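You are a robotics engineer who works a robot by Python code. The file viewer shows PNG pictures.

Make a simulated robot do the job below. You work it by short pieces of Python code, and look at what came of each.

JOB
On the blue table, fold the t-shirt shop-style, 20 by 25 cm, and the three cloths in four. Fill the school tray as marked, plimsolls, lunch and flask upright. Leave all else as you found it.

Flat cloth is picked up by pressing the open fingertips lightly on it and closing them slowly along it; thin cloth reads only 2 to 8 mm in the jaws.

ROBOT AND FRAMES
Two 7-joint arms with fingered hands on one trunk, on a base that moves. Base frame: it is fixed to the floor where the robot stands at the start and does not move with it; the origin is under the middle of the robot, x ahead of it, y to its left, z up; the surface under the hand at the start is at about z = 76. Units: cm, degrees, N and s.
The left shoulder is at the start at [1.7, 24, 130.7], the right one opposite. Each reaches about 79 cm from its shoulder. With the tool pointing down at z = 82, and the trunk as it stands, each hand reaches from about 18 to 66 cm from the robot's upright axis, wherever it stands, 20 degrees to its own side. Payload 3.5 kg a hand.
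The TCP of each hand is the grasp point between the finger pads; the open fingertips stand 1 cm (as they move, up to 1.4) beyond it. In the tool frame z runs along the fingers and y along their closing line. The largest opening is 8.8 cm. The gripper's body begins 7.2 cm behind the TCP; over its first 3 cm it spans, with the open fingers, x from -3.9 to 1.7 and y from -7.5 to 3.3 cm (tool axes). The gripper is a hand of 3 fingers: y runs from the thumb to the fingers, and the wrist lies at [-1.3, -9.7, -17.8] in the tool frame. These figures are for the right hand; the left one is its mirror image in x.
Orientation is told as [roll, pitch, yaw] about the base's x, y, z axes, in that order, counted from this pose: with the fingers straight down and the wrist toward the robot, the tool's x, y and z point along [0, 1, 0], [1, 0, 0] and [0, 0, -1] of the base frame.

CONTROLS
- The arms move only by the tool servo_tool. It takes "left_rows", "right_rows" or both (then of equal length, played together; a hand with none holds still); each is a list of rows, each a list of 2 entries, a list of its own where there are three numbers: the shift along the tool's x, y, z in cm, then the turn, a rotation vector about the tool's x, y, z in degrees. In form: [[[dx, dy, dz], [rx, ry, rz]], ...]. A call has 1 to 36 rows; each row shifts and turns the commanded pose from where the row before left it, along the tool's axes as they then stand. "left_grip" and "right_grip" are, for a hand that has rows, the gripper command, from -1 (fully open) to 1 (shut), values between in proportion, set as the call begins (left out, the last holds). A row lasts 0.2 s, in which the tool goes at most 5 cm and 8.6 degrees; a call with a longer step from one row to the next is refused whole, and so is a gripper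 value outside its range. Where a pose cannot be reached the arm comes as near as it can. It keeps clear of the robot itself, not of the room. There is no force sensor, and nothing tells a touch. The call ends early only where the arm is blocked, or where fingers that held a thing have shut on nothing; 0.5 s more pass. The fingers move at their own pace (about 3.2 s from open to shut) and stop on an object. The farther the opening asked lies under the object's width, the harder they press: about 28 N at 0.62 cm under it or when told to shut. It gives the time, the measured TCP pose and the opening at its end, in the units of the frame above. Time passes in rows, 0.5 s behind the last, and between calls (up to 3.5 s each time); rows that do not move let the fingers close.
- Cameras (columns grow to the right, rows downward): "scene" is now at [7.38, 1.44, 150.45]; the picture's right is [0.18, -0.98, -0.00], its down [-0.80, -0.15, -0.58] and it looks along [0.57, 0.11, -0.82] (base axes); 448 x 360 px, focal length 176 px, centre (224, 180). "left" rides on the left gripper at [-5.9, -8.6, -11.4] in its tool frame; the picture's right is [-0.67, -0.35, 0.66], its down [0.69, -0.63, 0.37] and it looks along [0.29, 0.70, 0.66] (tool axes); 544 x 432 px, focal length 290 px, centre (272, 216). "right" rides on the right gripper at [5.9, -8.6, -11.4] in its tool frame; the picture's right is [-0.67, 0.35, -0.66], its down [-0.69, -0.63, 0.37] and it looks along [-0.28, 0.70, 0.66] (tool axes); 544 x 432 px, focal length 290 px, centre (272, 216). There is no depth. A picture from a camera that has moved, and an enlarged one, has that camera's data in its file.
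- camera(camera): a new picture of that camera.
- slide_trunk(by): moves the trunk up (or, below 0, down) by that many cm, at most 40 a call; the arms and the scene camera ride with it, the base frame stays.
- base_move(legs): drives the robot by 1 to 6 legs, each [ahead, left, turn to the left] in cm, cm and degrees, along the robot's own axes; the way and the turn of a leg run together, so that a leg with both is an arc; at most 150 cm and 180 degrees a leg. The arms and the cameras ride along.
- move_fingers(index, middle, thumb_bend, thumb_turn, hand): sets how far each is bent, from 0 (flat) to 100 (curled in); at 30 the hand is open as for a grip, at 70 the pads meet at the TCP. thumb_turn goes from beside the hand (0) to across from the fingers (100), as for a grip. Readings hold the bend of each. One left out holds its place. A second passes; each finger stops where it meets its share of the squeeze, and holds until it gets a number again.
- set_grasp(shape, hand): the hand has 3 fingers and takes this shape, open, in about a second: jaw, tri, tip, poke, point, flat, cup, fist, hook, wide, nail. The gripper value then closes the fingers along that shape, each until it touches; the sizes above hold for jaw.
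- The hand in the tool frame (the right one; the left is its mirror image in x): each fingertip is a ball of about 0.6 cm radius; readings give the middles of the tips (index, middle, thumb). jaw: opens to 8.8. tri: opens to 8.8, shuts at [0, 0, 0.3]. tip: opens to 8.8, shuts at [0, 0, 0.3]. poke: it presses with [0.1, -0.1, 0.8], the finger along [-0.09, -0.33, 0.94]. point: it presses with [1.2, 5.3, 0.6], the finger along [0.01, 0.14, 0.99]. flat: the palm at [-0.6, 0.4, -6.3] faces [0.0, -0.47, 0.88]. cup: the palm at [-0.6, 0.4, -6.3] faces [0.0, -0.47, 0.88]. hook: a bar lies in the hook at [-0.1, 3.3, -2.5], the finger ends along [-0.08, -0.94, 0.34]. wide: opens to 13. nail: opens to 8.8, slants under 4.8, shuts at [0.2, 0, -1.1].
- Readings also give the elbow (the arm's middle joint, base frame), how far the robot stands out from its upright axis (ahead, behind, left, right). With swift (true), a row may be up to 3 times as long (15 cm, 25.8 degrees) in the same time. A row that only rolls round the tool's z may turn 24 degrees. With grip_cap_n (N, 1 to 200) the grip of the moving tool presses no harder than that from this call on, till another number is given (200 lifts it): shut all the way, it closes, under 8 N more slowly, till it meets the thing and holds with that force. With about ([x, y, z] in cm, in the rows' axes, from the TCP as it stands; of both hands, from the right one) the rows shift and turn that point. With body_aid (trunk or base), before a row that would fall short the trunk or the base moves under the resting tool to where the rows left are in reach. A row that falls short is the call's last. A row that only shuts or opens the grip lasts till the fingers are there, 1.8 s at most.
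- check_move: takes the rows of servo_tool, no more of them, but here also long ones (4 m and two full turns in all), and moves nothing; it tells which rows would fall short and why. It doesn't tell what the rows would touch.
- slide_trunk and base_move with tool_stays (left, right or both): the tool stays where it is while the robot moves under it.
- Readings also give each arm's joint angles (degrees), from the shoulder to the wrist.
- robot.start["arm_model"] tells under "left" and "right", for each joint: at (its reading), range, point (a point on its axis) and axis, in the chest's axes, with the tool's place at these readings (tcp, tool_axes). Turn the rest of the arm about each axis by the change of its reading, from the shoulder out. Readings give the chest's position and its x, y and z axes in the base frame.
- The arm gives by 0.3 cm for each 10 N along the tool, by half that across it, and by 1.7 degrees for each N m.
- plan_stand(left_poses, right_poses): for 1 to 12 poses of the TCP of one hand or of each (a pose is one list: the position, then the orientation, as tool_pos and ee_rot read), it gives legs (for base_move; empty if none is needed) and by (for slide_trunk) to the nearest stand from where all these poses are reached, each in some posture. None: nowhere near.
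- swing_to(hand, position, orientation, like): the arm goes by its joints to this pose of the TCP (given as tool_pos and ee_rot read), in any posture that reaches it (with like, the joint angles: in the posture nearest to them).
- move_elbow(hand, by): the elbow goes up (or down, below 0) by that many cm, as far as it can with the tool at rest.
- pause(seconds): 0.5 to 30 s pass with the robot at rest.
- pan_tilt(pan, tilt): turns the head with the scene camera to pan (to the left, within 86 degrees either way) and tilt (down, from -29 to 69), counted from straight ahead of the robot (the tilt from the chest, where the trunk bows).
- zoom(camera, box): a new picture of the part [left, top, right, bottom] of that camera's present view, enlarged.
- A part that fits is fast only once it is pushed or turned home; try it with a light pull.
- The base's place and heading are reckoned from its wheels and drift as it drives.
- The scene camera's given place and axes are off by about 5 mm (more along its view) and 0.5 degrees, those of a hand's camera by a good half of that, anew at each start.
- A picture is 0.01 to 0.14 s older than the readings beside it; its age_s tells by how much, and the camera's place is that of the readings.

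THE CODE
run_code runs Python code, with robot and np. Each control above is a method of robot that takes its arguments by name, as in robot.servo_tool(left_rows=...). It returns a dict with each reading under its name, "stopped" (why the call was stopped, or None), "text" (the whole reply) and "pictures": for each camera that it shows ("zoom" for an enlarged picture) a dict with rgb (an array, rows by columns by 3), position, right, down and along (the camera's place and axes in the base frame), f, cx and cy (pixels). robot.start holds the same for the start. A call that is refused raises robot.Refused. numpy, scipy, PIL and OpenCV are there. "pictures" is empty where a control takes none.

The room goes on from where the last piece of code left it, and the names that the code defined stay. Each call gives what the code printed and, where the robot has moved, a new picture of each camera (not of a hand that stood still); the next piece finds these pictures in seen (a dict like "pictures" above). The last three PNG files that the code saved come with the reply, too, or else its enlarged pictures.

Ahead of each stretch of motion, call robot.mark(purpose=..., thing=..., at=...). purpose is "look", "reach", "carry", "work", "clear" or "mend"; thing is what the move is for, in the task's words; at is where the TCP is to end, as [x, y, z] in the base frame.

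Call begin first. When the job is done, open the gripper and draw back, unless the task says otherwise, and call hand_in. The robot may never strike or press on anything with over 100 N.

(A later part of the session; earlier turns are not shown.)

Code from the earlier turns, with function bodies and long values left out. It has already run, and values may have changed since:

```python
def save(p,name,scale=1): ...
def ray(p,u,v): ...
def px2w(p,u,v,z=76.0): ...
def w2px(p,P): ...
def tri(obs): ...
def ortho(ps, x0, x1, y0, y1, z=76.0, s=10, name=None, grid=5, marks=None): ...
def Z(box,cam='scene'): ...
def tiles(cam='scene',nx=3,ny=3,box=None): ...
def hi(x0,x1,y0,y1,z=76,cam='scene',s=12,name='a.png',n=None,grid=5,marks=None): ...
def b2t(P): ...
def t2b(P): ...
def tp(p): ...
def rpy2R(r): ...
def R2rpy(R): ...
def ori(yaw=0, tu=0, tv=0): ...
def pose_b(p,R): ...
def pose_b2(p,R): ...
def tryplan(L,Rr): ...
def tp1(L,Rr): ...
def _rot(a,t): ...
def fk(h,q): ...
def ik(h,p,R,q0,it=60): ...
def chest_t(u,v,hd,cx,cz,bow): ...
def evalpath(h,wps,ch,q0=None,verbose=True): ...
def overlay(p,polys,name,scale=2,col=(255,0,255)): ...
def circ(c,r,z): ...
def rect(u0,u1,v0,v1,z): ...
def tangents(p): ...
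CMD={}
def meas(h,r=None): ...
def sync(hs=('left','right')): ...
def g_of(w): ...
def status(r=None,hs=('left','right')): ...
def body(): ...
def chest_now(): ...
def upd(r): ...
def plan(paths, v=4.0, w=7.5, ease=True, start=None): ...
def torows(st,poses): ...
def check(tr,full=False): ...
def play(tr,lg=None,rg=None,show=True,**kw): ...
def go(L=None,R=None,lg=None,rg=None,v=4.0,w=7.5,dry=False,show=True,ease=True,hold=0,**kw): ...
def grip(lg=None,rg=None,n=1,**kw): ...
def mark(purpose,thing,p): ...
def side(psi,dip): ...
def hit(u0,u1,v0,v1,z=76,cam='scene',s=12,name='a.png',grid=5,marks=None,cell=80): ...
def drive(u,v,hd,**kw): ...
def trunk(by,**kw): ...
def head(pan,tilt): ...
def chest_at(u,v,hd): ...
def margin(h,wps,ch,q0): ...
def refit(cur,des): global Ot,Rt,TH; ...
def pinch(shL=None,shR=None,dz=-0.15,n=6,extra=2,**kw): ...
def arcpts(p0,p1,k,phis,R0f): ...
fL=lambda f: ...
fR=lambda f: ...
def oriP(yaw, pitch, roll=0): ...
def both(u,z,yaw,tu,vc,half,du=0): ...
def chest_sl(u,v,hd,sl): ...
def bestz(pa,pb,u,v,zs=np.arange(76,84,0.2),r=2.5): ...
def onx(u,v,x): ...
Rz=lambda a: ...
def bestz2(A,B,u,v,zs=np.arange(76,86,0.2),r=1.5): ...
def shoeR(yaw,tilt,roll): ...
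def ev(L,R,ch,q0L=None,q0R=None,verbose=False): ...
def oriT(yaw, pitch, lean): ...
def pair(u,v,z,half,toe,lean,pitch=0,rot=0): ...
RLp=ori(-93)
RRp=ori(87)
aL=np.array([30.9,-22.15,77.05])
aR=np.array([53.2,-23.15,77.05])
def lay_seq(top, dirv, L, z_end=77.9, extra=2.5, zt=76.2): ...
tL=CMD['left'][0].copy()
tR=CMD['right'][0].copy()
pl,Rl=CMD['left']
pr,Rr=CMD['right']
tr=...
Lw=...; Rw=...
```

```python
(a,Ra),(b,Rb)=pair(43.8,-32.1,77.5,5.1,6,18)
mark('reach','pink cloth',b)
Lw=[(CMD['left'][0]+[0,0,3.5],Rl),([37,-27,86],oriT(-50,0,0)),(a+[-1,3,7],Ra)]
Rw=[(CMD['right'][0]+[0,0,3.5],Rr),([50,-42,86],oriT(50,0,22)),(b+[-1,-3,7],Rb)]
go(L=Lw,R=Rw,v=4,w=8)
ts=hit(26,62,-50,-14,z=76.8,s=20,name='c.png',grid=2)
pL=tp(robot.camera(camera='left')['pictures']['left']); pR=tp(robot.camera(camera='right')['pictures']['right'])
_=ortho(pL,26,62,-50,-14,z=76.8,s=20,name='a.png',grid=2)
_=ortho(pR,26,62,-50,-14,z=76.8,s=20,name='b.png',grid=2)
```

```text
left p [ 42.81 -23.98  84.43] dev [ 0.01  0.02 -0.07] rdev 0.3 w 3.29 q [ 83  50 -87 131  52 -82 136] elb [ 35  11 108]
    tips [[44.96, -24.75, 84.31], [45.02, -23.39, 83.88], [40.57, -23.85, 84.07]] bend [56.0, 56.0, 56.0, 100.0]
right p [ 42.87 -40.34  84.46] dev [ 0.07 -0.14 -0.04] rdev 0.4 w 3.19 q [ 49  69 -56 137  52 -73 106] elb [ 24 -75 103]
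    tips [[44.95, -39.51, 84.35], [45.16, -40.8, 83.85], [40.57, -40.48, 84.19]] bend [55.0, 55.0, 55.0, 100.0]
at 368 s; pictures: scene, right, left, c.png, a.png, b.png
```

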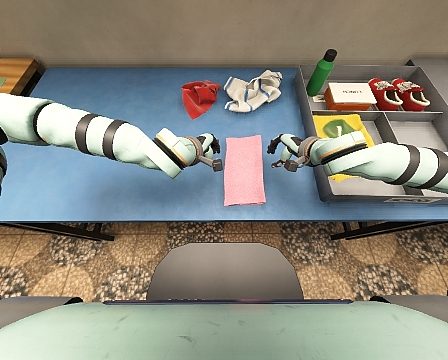

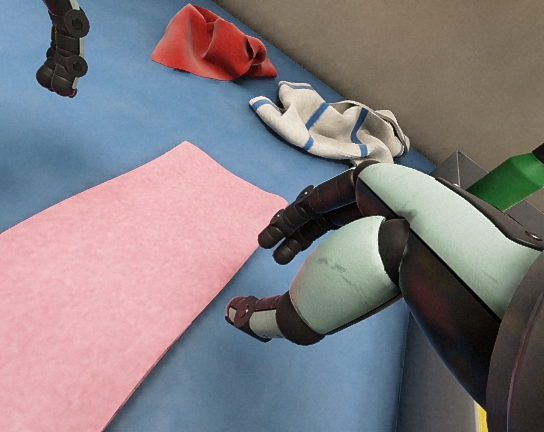

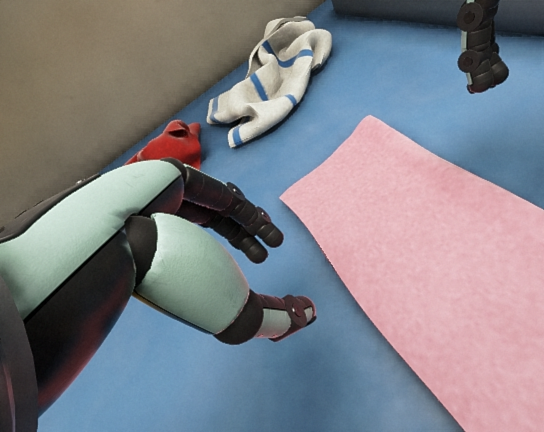

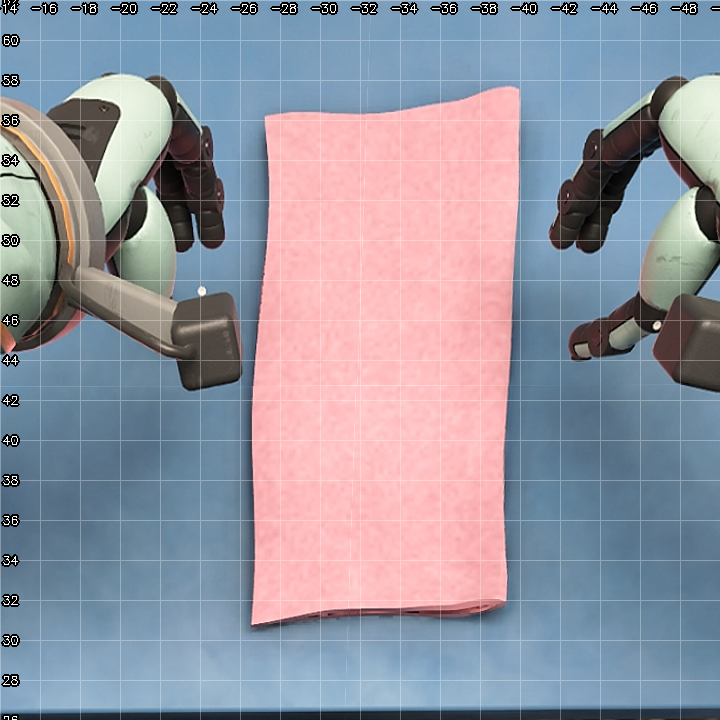

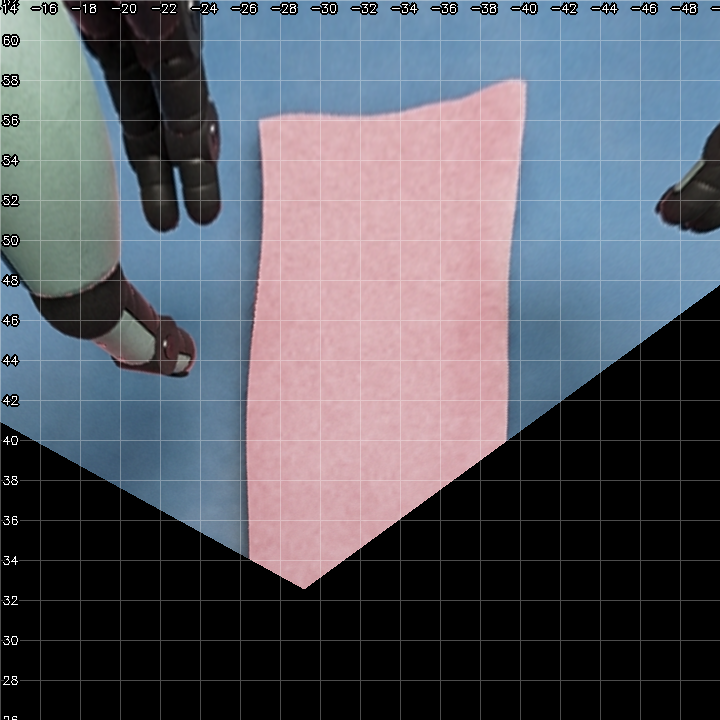

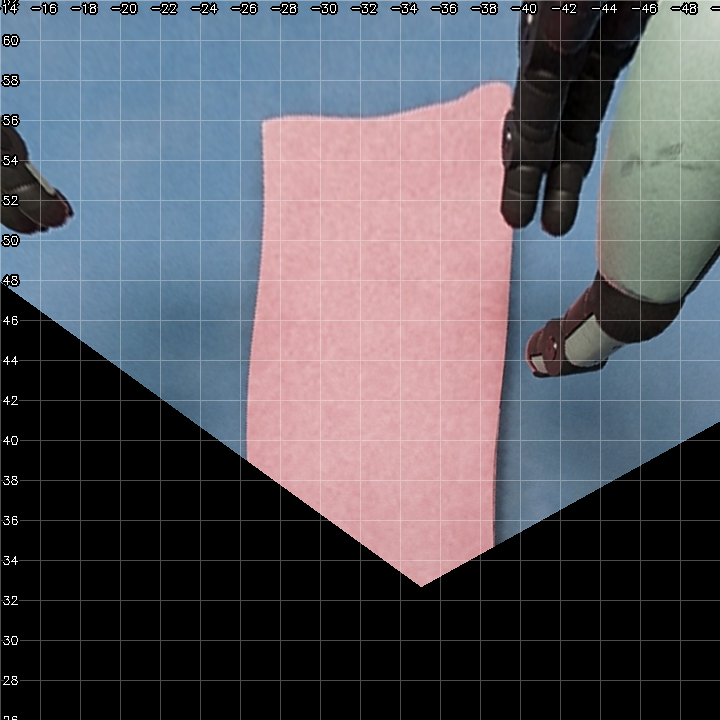

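```python
(a,Ra),(b,Rb)=pair(43.85,-32.75,77.3,4.8,6,18,rot=2)
a=a+[-0.1,0,0]; b=b+[0.1,0.1,0]
go(L=[(a+[0,0.3,2],Ra),(a,Ra)],R=[(b+[0,-0.3,2],Rb),(b,Rb)],v=[3,1.5],lg=g_of(3.6),rg=g_of(3.6))
r=pinch(0,0)
save(robot.camera(camera='left')['pictures']['left'],'a.png',1.5)
save(robot.camera(camera='right')['pictures']['right'],'b.png',1.5)
save(Z([190,120,300,215]),'c.png',2)
```

```text
left p [ 43.59 -27.91  77.51] dev [0.01 0.05 0.21] rdev 0.3 w 3.7 q [ 77  38 -91 118  43 -82 139] elb [ 36   7 102]
    tips [[45.92, -28.6, 77.47], [46.1, -27.29, 77.01], [41.03, -27.86, 77.24]] bend [54.0, 54.0, 54.0, 100.0]
right p [ 44.2  -37.58  77.6 ] dev [ 0.08 -0.14  0.3 ] rdev 0.2 w 3.59 q [ 46  58 -62 126  41 -67 102] elb [ 25 -72  98]
    tips [[46.52, -36.68, 77.44], [46.67, -37.92, 77.18], [41.85, -37.87, 77.3]] bend [53.0, 54.0, 53.0, 100.0]
left p [ 43.57 -27.95  77.5 ] dev [-0.01 -0.    0.35] rdev 0.3 w 0.19 q [ 76  38 -91 118  42 -82 139] elb [ 36   7 102]
    tips [[44.25, -28.64, 77.26], [44.93, -27.21, 77.16], [42.88, -28.28, 77.24]] bend [66.0, 66.0, 70.0, 100.0]
right p [ 44.2  -37.53  77.51] dev [ 0.09 -0.09  0.36] rdev 0.5 w 0.16 q [ 46  58 -62 126  40 -67 102] elb [ 25 -72  98]
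    tips [[44.49, -36.76, 77.36], [45.33, -38.12, 77.09], [43.31, -37.5, 77.19]] bend [68.0, 68.0, 68.0, 100.0]
at 373 s; pictures: scene, right, left, a.png, b.png, c.png
```

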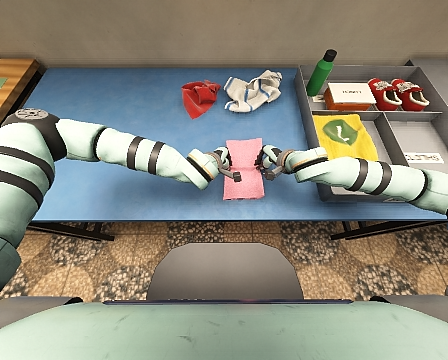

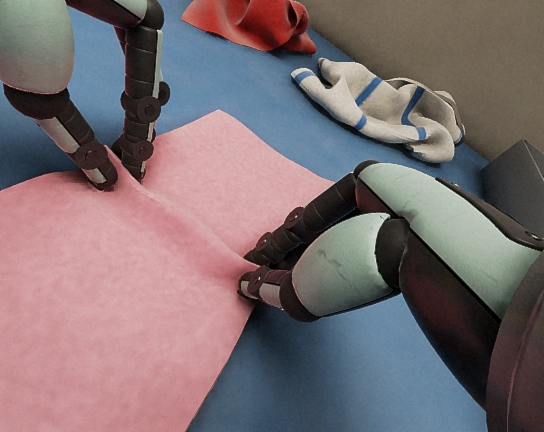

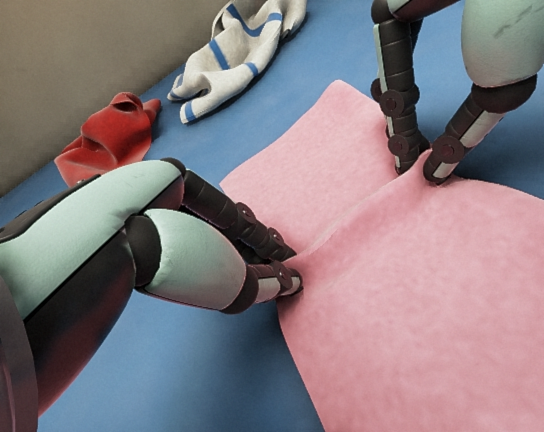

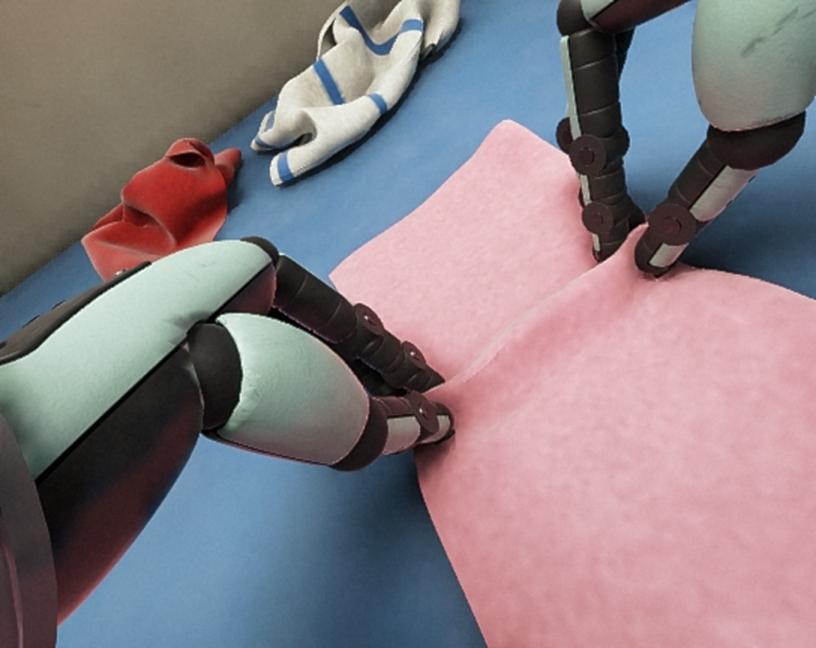

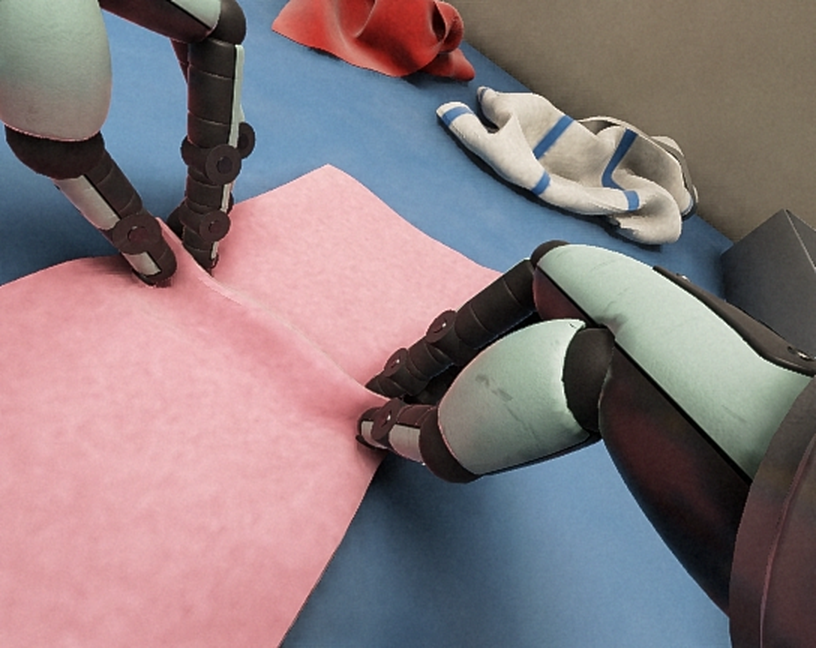

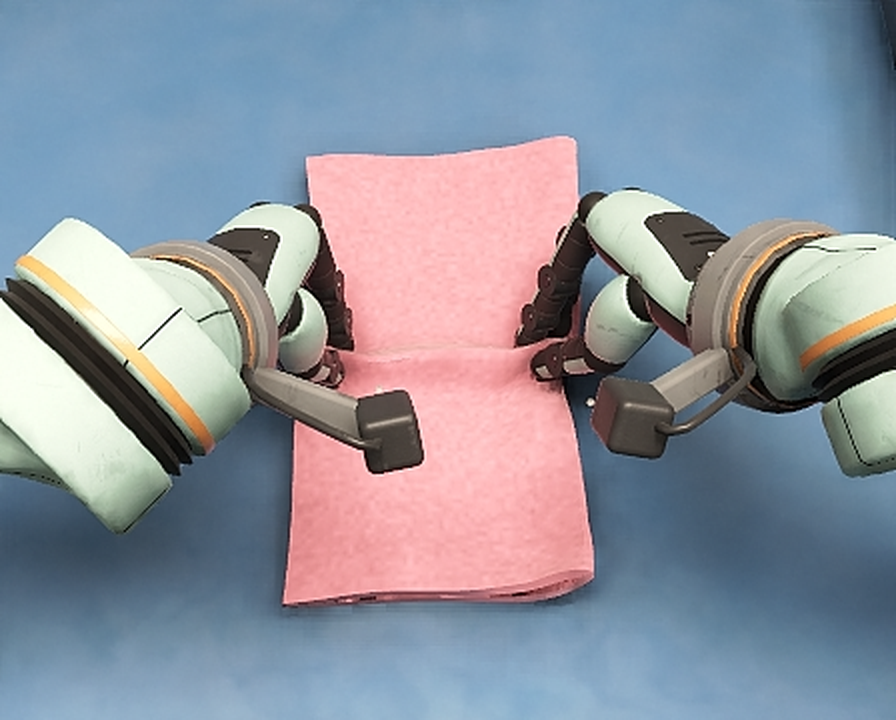

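```python
mark('work','pink cloth',[47,-37.5,97])
(a2,Ra2),(b2,Rb2)=pair(46.5,-33.5,96.8,4.85,6,18,rot=0)
Lw=[(a+[0,0,6],Ra),(a+[0.3,0,13],Ra),(a2,Ra2)]; Rw=[(b+[0,0,6],Rb),(b+[0.3,0,13],Rb),(b2,Rb2)]
go(L=Lw,R=Rw,dry=True)
go(L=Lw,R=Rw,v=2.5)
save(robot.camera(camera='left')['pictures']['left'],'a.png',1.5)
save(robot.camera(camera='right')['pictures']['right'],'b.png',1.5)
save(Z([190,70,310,190]),'c.png',2)
```

```text
7 rows: every row is in reach
left fingertips at the last pose, as now bent (base frame): [[51.0, -19.5, 96.4], [51.5, -17.9, 96.4], [49.6, -19.3, 96.5]]
right fingertips at the last pose, as now bent (base frame): [[52.5, -27.7, 96.6], [53.5, -29.0, 96.3], [51.4, -28.6, 96.4]]
left p [ 46.55 -28.73  96.71] dev [ 0.05 -0.08 -0.09] rdev 0.4 w 0.0 q [ 98  47 -76 123  78 -86 130] elb [ 37   8 116]
    tips [[47.17, -29.51, 96.44], [47.51, -27.97, 96.44], [45.96, -28.89, 96.48]] bend [64.0, 70.0, 70.0, 100.0]
right p [ 46.61 -38.56  96.65] dev [ 0.11 -0.21 -0.15] rdev 0.3 w 0.08 q [ 70  71 -50 134  81 -82 106] elb [ 28 -73 110]
    tips [[46.92, -37.8, 96.5], [47.57, -39.26, 96.26], [45.8, -38.47, 96.48]] bend [68.0, 69.0, 68.0, 100.0]
at 376 s; pictures: scene, right, left, a.png, b.png, c.png
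```

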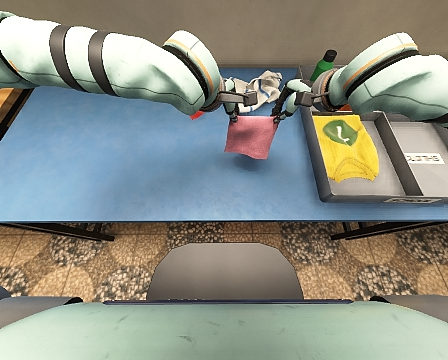

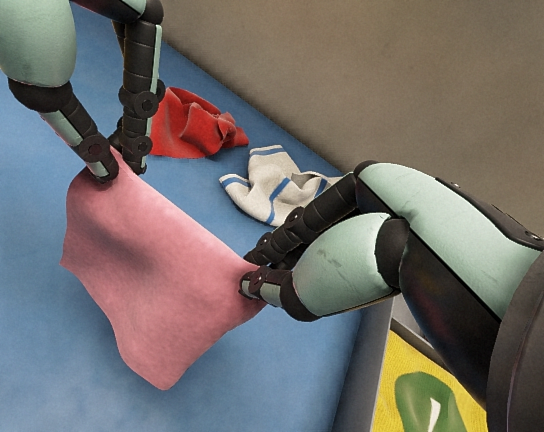

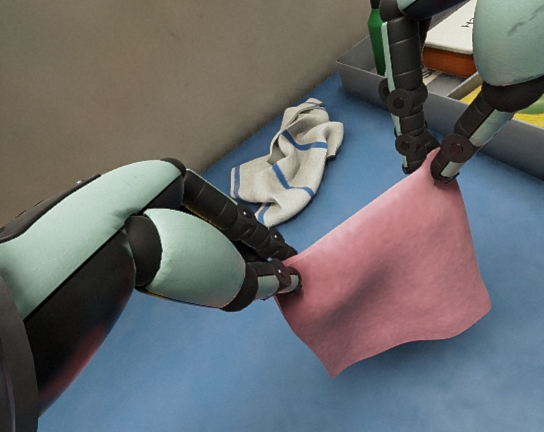

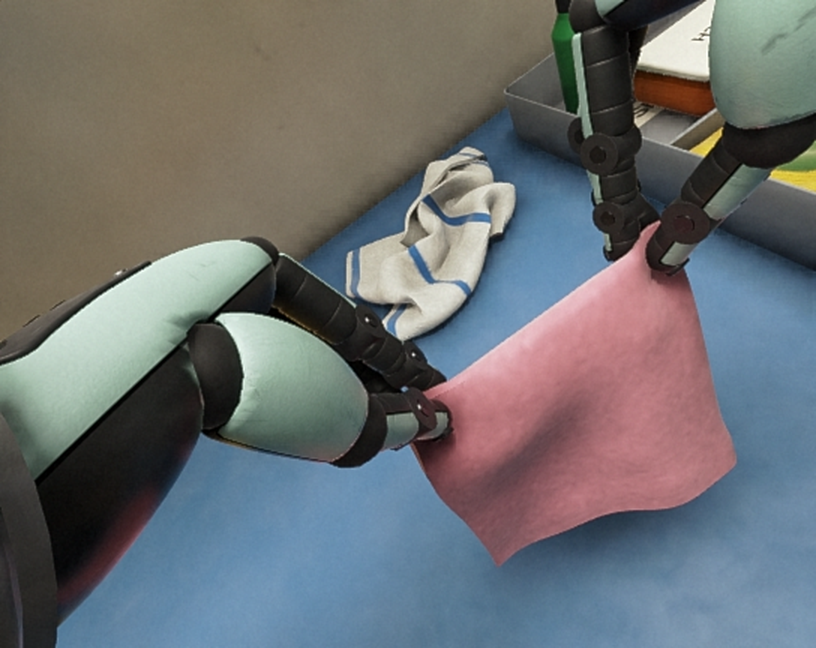

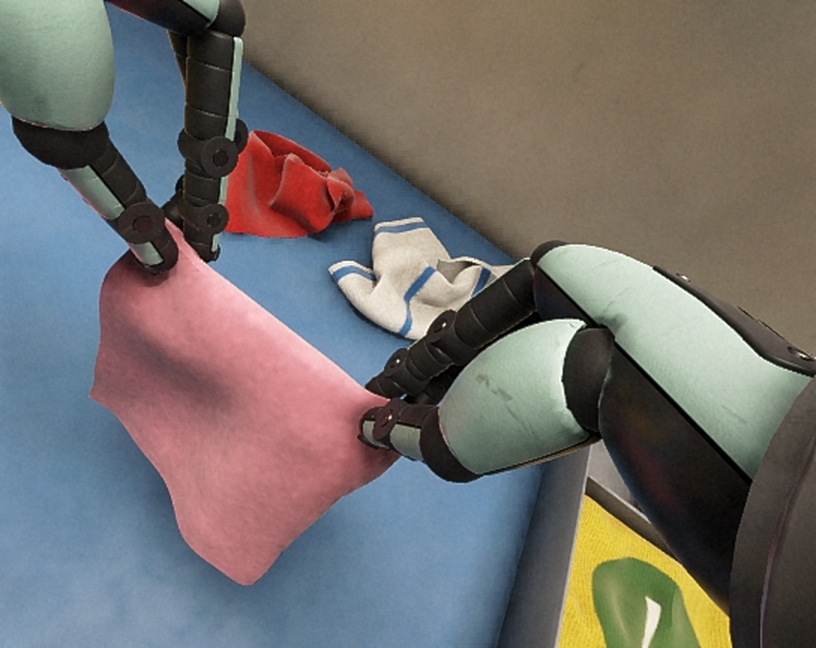

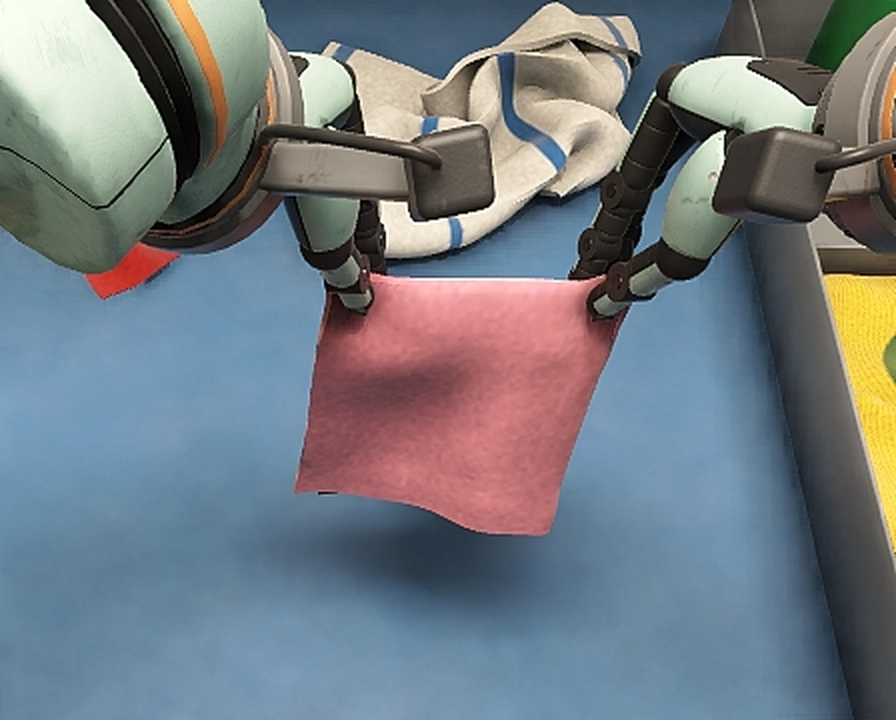

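```python
pL=tp(robot.camera(camera='left')['pictures']['left']); pR=tp(robot.camera(camera='right')['pictures']['right'])
print(tri([(pL,334,378),(pR,61,264)])); print(tri([(pL,491,308),(pR,166,390)]))
for f in [lambda:None]: pass
# reach check for the lay-down from the stand at the tray
ch=chest_sl(3.5,-66.5,0,-19)
P=[pair(50.5,-73,96.8,4.85,6,18),pair(44,-94,96.8,4.85,6,18),pair(44,-94,90,4.85,6,18),pair(52,-94,85,4.85,6,18,-10),pair(60,-94,78,4.85,6,18,-20),pair(56,-94,78,4.85,6,18,-20)]
print(ev([a for a,b in P],[b for a,b in P],ch,[98,47,-76,123,78,-86,130],[70,71,-50,134,81,-82,106],verbose=True))
P=[pair(50.5,-73,96.8,4.85,6,18),pair(54,-94,96.8,4.85,6,18),pair(54,-94,90,4.85,6,18),pair(46,-94,85,4.85,6,18,5),pair(38.5,-94,78,4.85,6,18,10)]
print(ev([a for a,b in P],[b for a,b in P],ch,[98,47,-76,123,78,-86,130],[70,71,-50,134,81,-82,106],verbose=True))
```

```text
(array([ 44.66224913, -26.27335765,  84.20437985]), [0.09427994565667631, 0.09427994565669005])
(array([ 42.24172988, -38.59587431,  84.15990932]), [0.09696018503577895, 0.09696018503576519])
left [ 50.5 -68.2  96.8] err 0.0 0 q [ 97  48 -76 122  76 -85 128] elb [ 40 -32 115] wr [ 41 -60 113]
left [ 44.  -89.2  96.8] err 0.0 0 q [110   8 -77  94  81 -95 143] elb [ 41 -54 116] wr [ 35 -81 113]
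left [ 44.  -89.2  90. ] err 0.0 0 q [102   5 -83  93  71 -92 145] elb [ 41 -54 111] wr [ 35 -81 106]
left [ 52.  -89.2  85. ] err 0.0 0 q [ 95   3 -81  69  74 -73 117] elb [ 40 -54 107] wr [ 45 -81 103]
left [ 60.  -89.2  78. ] err 1.2 3 q [ 91 -14 -74  18  89 -56  72] elb [ 35 -61 104] wr [ 55 -80  96]
left [ 56.  -89.2  78. ] err 0.0 0 q [ 90 -10 -77  33  86 -61  85] elb [ 37 -59 104] wr [ 53 -81  96]
right [ 50.5 -77.8  96.8] err 0.0 0 q [ 71  68 -51 132  80 -83 106] elb [  32 -113  110] wr [ 41 -86 113]
right [ 44.  -98.8  96.8] err 0.0 0 q [ 32 127 -39 134 110 -17  36] elb [  12 -116  128] wr [  35 -107  113]
right [ 44.  -98.8  90. ] err 0.0 0 q [ 19 116 -35 132  69 -16  66] elb [  14 -118  123] wr [  35 -107  106]
right [ 52.  -98.8  85. ] err 0.0 0 q [ 35  84 -35 109  97 -53  48] elb [  20 -119  108] wr [  45 -107  103]
right [ 60.  -98.8  78. ] err 0.0 0 q [ 50  62 -44  75 104 -69  37] elb [  29 -113  101] wr [  57 -107   96]
right [ 56.  -98.8  78. ] err 0.0 0 q [ 44  68 -43  87 102 -65  41] elb [  26 -115  102] wr [  53 -107   96]
[('l', [0.0, 0.0, 0.0, 0.0, 1.7, 0.0]), ('r', [0.0, 0.0, 0.0, 0.0, 0.0, 0.0])]
left [ 50.5 -68.2  96.8] err 0.0 0 q [ 97  48 -76 122  76 -85 128] elb [ 40 -32 115] wr [ 41 -60 113]
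left [ 54.  -89.2  96.8] err 0.0 0 q [106   8 -75  76  77 -82 121] elb [ 41 -53 114] wr [ 44 -81 113]
left [ 54.  -89.2  90. ] err 0.0 0 q [100   6 -80  74  68 -77 122] elb [ 41 -53 110] wr [ 44 -81 106]
left [ 46.  -89.2  85. ] err 0.0 0 q [ 95   2 -87  88  59 -89 144] elb [ 40 -54 107] wr [ 35 -81 100]
left [ 38.5 -89.2  78. ] err 0.0 0 q [  85   -6  -96   90   48 -102  158] elb [ 37 -56 101] wr [ 26 -81  92]
right [ 50.5 -77.8  96.8] err 0.0 0 q [ 71  68 -51 132  80 -83 106] elb [  32 -113  110] wr [ 41 -86 113]
right [ 54.  -98.8  96.8] err 0.0 0 q [ 49  98 -41 114 104 -47  48] elb [  19 -119  116] wr [  45 -107  113]
right [ 54.  -98.8  90. ] err 0.0 0 q [ 44  93 -44 113  92 -39  49] elb [  20 -119  113] wr [  45 -107  106]
right [ 46.  -98.8  85. ] err 0.0 0 q [ 19 102 -38 128  41 -20  83] elb [  15 -120  116] wr [  35 -107  100]
right [ 38.5 -98.8  78. ] err 0.0 0 q [-16  91 -21 130 -13 -21 117] elb [   9 -121  111] wr [  26 -107   92]
[('l', [0.0, 0.0, 0.0, 0.0, 0.0]), ('r', [0.0, 0.0, 0.0, 0.0, 0.0])]
at 376 s; pictures: none, as the robot has not moved
```

```python
q0L=[98,47,-76,123,78,-86,130]; q0R=[70,71,-50,134,81,-82,106]
for bu,bv,hd in ((3.5,-68,0),(3.0,-69,-6),(2.5,-69,-12)):
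    ch=chest_sl(bu,bv,hd,-19)
    P=[pair(48,-85,96.8,4.85,6,18),pair(42,-94,93,4.85,6,18),pair(48,-94,88,4.85,6,18),pair(55,-94,84,4.85,6,18,-5),pair(61,-94,78,4.85,6,18,-10),pair(62,-94,78,4.85,6,18,0)]
    print(hd,ev([a for a,b in P],[b for a,b in P],ch,q0L,q0R))
```

```text
0 [('l', [0.0, 0.0, 0.0, 0.0, 0.0, 0.0]), ('r', [0.0, 0.0, 0.0, 0.0, 0.0, 0.0])]
-6 [('l', [0.0, 0.0, 0.0, 0.0, 0.0, 0.0]), ('r', [0.0, 0.0, 0.0, 0.0, 0.0, 0.0])]
-12 [('l', [0.0, 0.0, 0.0, 0.0, 0.0, 0.0]), ('r', [0.0, 0.0, 0.0, 0.0, 0.0, 0.0])]
at 376 s; pictures: none, as the robot has not moved
```

```python
mark('carry','pink cloth',[60,-98.8,78])
drive(3.2,-68.5,-4)
status()
ts=hit(24,70,-112,-50,z=76.3,s=14,name='a.png',grid=5)
save(robot.camera(camera='scene')['pictures']['scene'],'b.png',2)
ortho(ts,24,70,-112,-50,z=82,s=14,name='c.png',grid=5);
```

```text
base(t) [  3.5 -68.8] hd -3.9 chest [  6.7 -69.7 111.3] bow 10.7 trunk [-19.2, 26.3] out [51.0, 25.0, 40.0, 54.0] head [-0.1, 54.9] t 379.3
left p [ 50.   -74.98  96.68] dev [0. 0. 0.] rdev 0.0 w 0.0 q [ 98  47 -76 123  78 -86 130] elb [ 43 -38 116]
    tips [[50.56, -75.81, 96.41], [51.01, -74.3, 96.41], [49.47, -75.21, 96.36]] bend [64.0, 70.0, 70.0, 100.0]
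right p [ 49.28 -84.81  96.66] dev [0. 0. 0.] rdev 0.0 w 0.08 q [ 70  71 -50 134  81 -82 106] elb [  28 -118  110]
    tips [[49.65, -84.07, 96.51], [50.19, -85.57, 96.27], [48.48, -84.65, 96.49]] bend [68.0, 69.0, 69.0, 100.0]
at 380 s; pictures: scene, right, left, a.png, b.png, c.png
```

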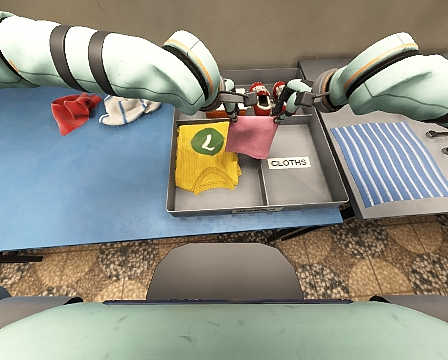

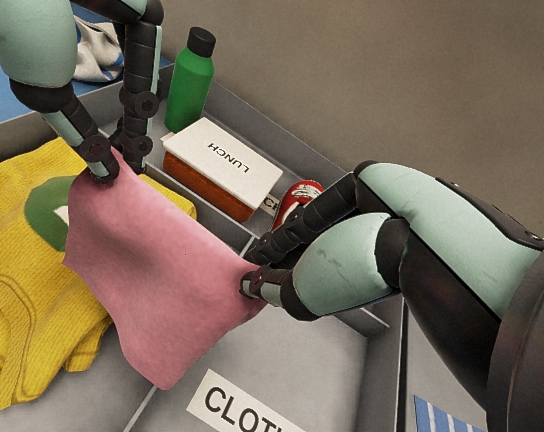

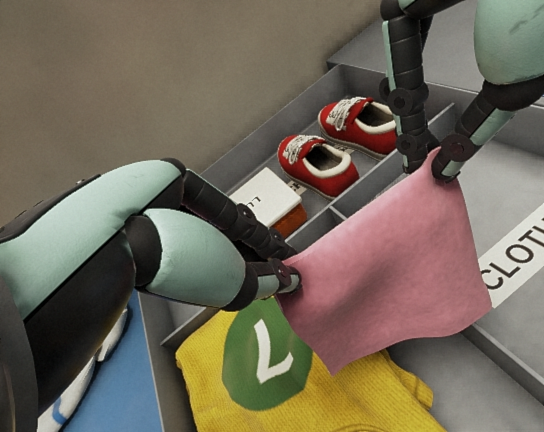

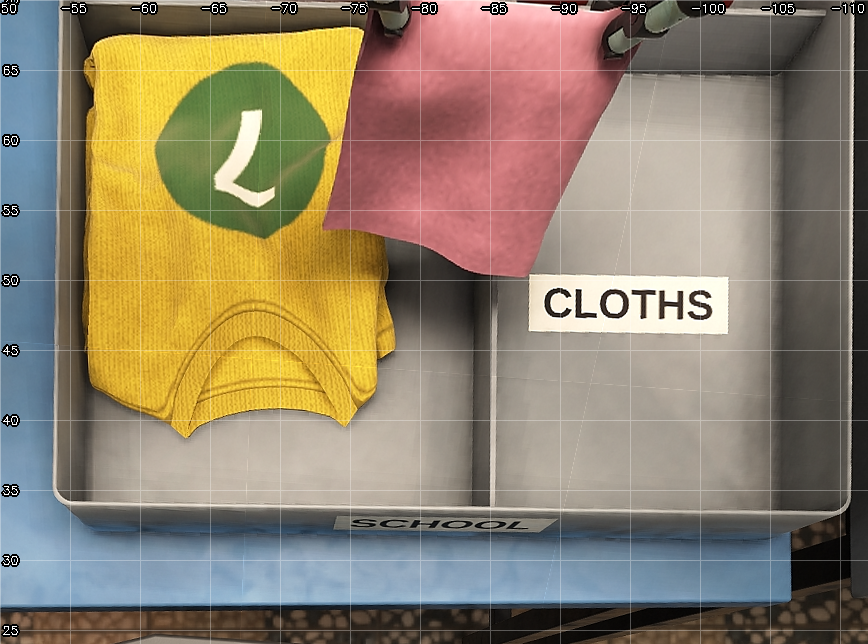

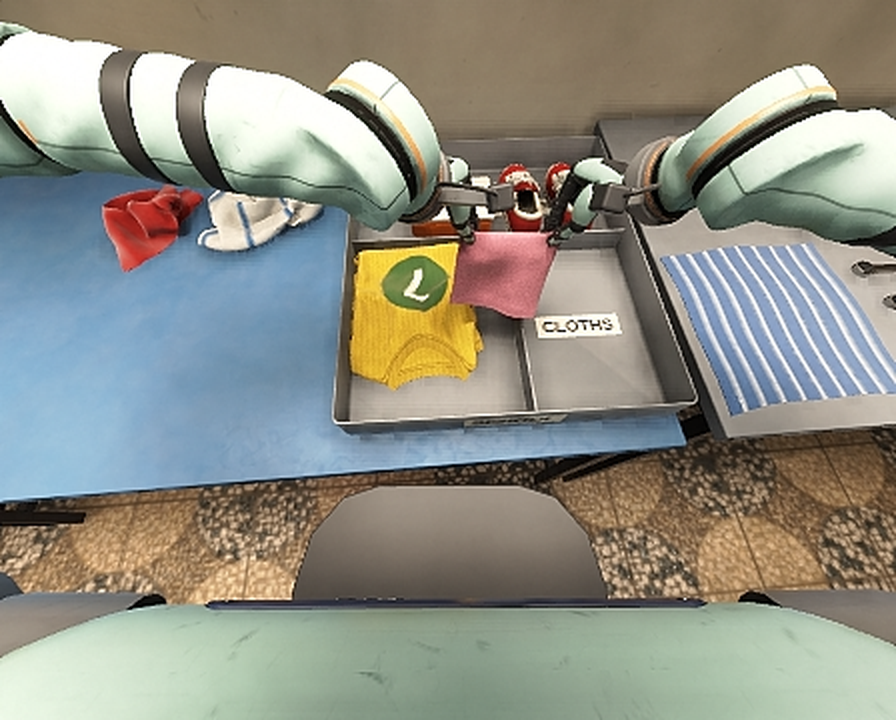

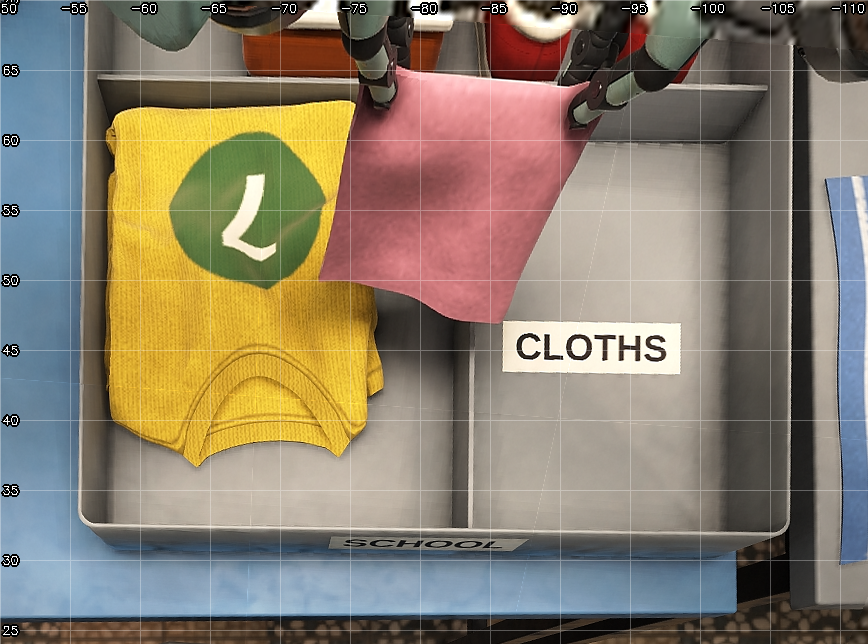

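```python
def gop(seq,v=3,w=7.5,dry=False,**kw):
    return go(L=[a for a,b in seq],R=[b for a,b in seq],v=v,w=w,dry=dry,**kw)
seq=[pair(45,-91,96,4.85,6,18),pair(41.5,-94,90.6,4.85,6,18)]
gop(seq,dry=True); gop(seq,v=3)
save(robot.camera(camera='left')['pictures']['left'],'a.png',1.5)
save(robot.camera(camera='right')['pictures']['right'],'b.png',1.5)
save(Z([250,100,370,220]),'c.png',2)
```

```text
8 rows: every row is in reach
left fingertips at the last pose, as now bent (base frame): [[58.6, -79.6, 90.4], [58.6, -78.1, 90.3], [57.4, -79.3, 90.4]]
right fingertips at the last pose, as now bent (base frame): [[60.0, -87.7, 90.5], [61.0, -88.9, 90.2], [59.1, -88.6, 90.5]]
left p [ 41.52 -89.09  90.6 ] dev [0.02 0.06 0.  ] rdev 0.4 w 0.0 q [ 105   13  -85  108   76 -100  159] elb [ 43 -56 113]
    tips [[42.14, -89.88, 90.34], [42.48, -88.33, 90.33], [41.05, -89.22, 90.33]] bend [64.0, 70.0, 70.0, 100.0]
right p [ 41.51 -98.84  90.61] dev [0.01 0.01 0.01] rdev 0.2 w 0.08 q [ 38 109 -46 140  67 -30  76] elb [  12 -123  120]
    tips [[41.82, -98.08, 90.46], [42.47, -99.54, 90.23], [40.7, -98.75, 90.44]] bend [68.0, 69.0, 69.0, 100.0]
at 383 s; pictures: scene, right, left, a.png, b.png, c.png
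```

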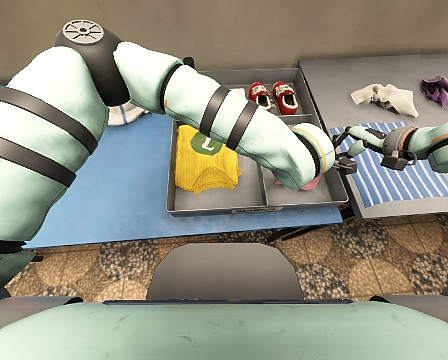

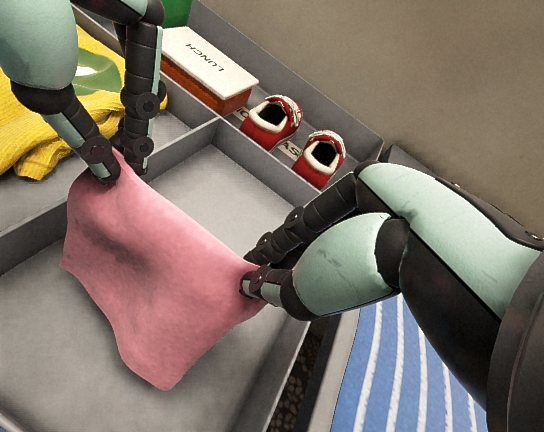

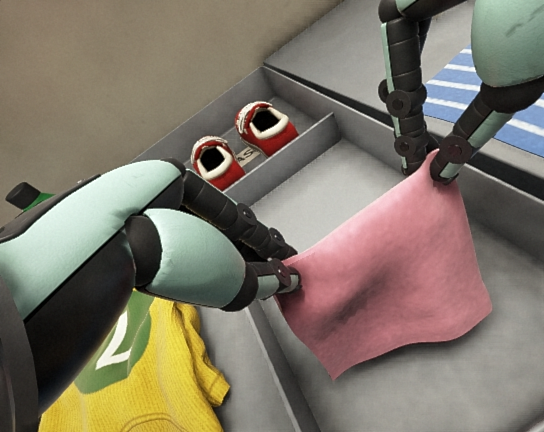

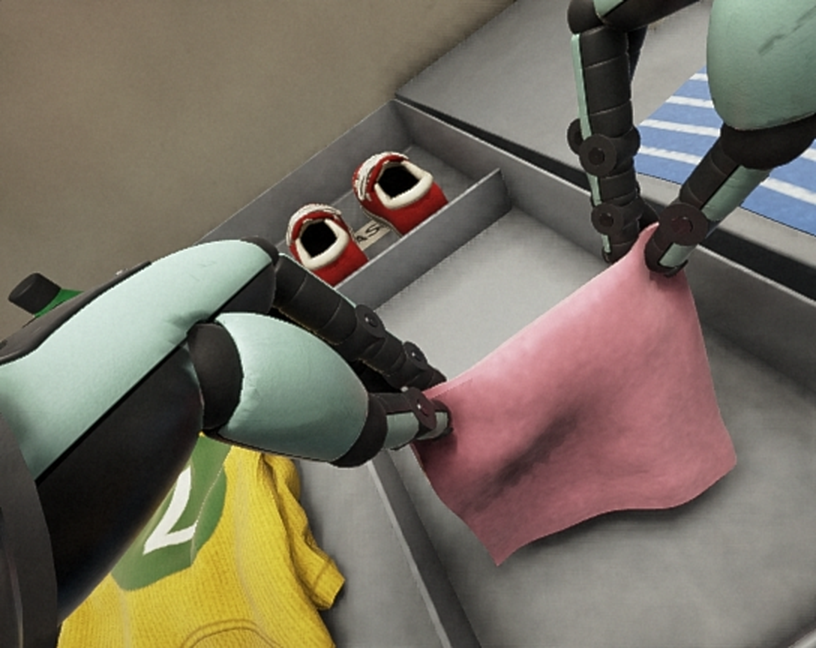

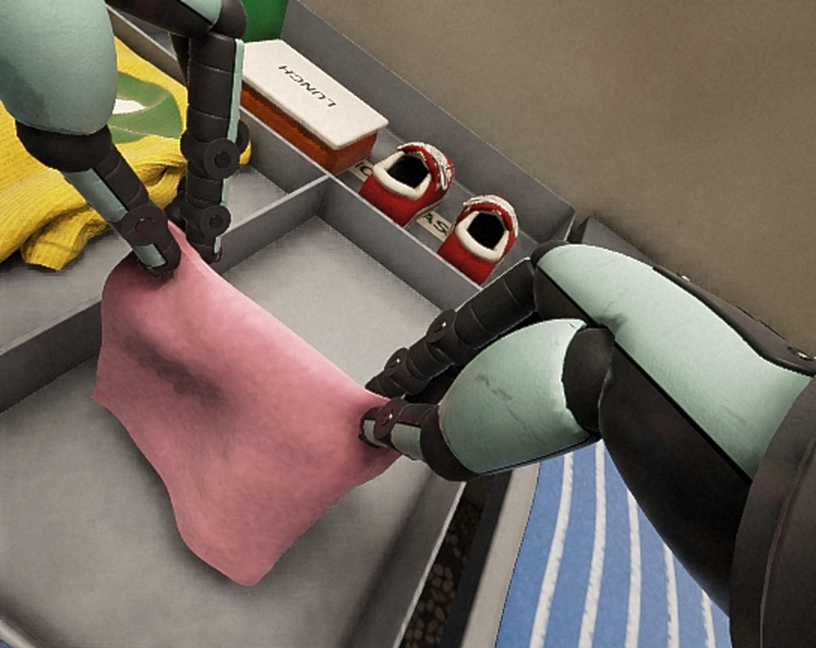

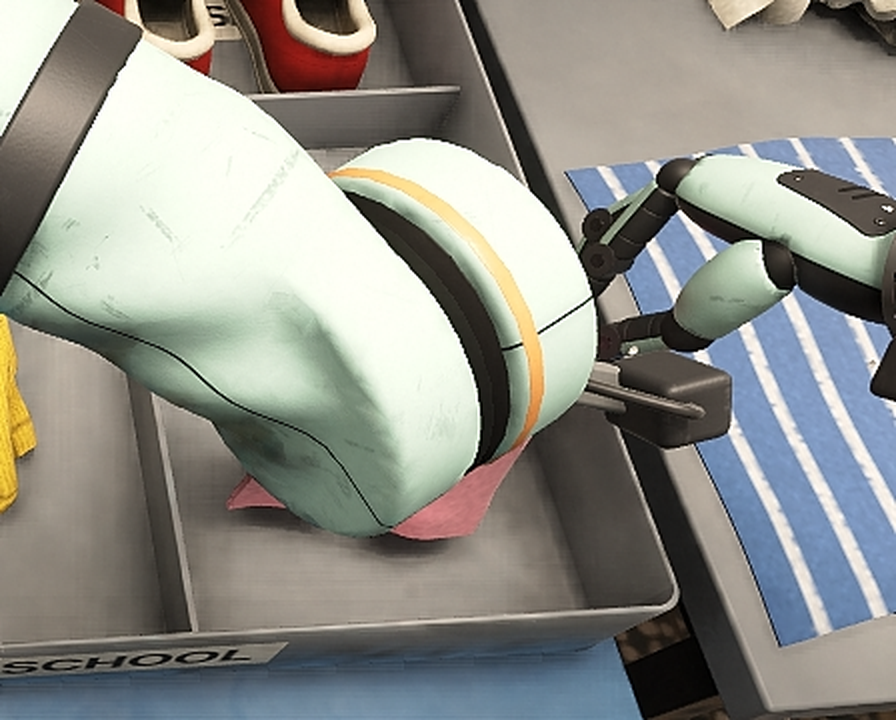

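```python
vc=-94.2
seq=[pair(u,vc,z,4.85,6,18,pt) for u,z,pt in ((43,88.8,0),(46,88.0,-2),(49.5,86.7,-4),(53,84.4,-7),(56.2,81.7,-10),(58.2,79.6,-12),(59.2,78.5,-14))]
gop(seq,dry=True); gop(seq,v=2.0)
save(robot.camera(camera='left')['pictures']['left'],'a.png',1.5)
save(robot.camera(camera='right')['pictures']['right'],'b.png',1.5)
save(Z([250,90,370,210]),'c.png',2)
```

```text
9 rows: every row is in reach
left fingertips at the last pose, as now bent (base frame): [[75.9, -76.2, 78.2], [75.9, -74.6, 78.0], [74.7, -75.8, 78.4]]
right fingertips at the last pose, as now bent (base frame): [[77.4, -84.2, 78.3], [78.2, -85.5, 77.9], [76.4, -85.1, 78.6]]
left p [ 59.13 -89.29  78.66] dev [-0.07  0.06  0.16] rdev 0.4 w 0.0 q [ 89   7 -82  55  77 -60  99] elb [ 42 -56 104]
    tips [[59.66, -90.08, 78.27], [59.99, -88.54, 78.16], [58.61, -89.42, 78.52]] bend [64.0, 70.0, 70.0, 100.0]
right p [ 59.13 -98.99  78.66] dev [-0.07  0.06  0.16] rdev 0.5 w 0.08 q [ 58  63 -56  85  97 -57  43] elb [  28 -117  103]
    tips [[59.39, -98.23, 78.43], [59.93, -99.72, 78.09], [58.31, -98.9, 78.69]] bend [69.0, 70.0, 69.0, 100.0]
at 386 s; pictures: scene, right, left, a.png, b.png, c.png
```

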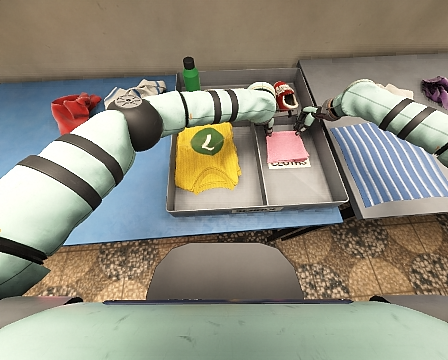

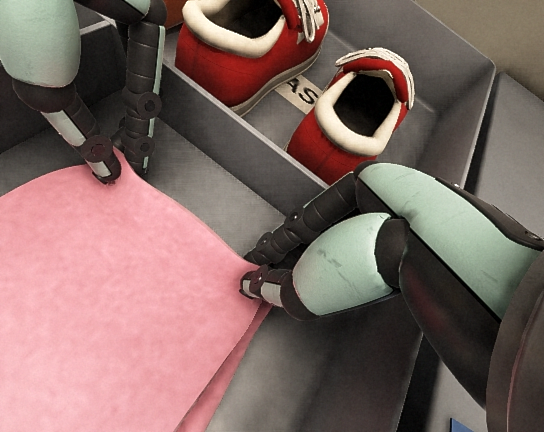

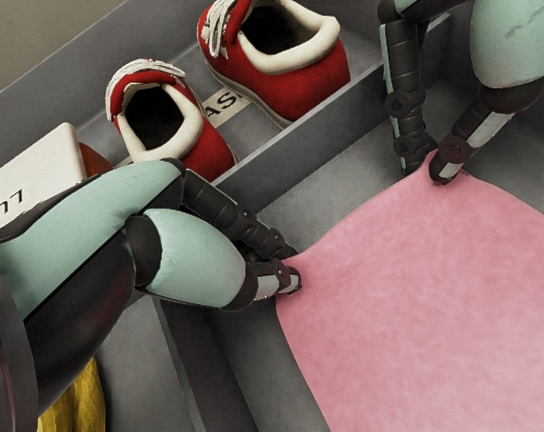

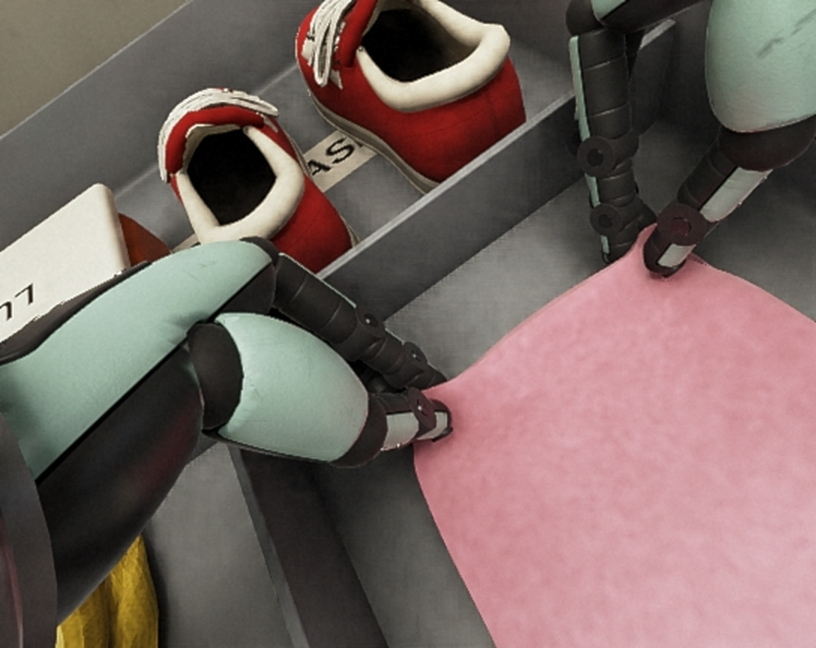

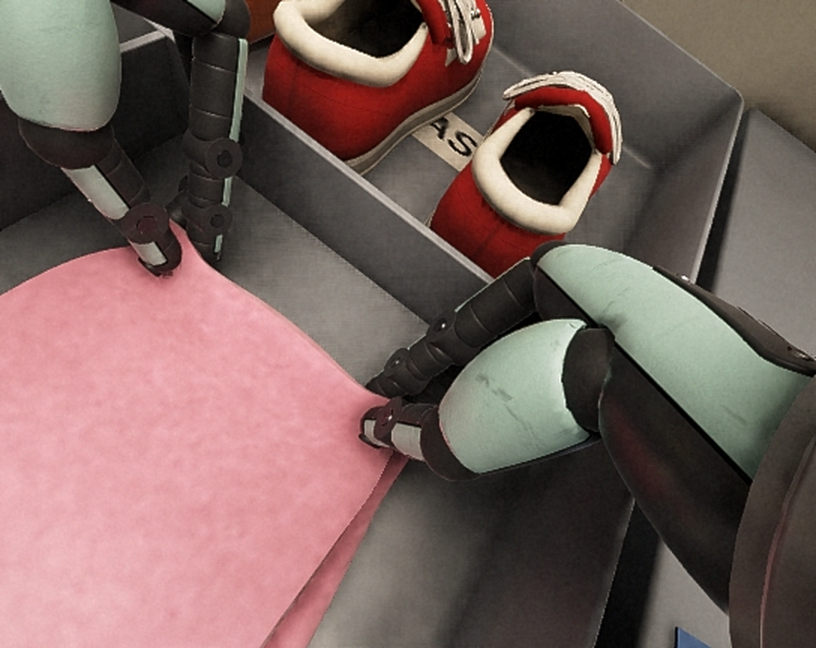

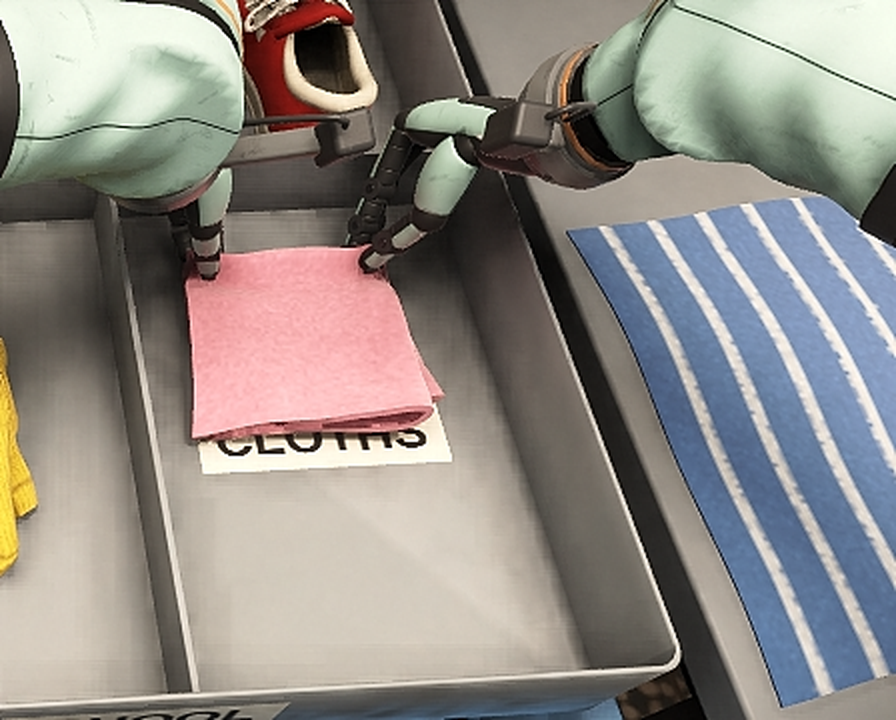

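```python
save(Z([268,135,318,175]),'a.png',2)
ts=hit(42,66,-106,-82,z=76.9,s=32,name='b.png',grid=2,cell=45)
```

```text
at 386 s; pictures: a.png, b.png
```

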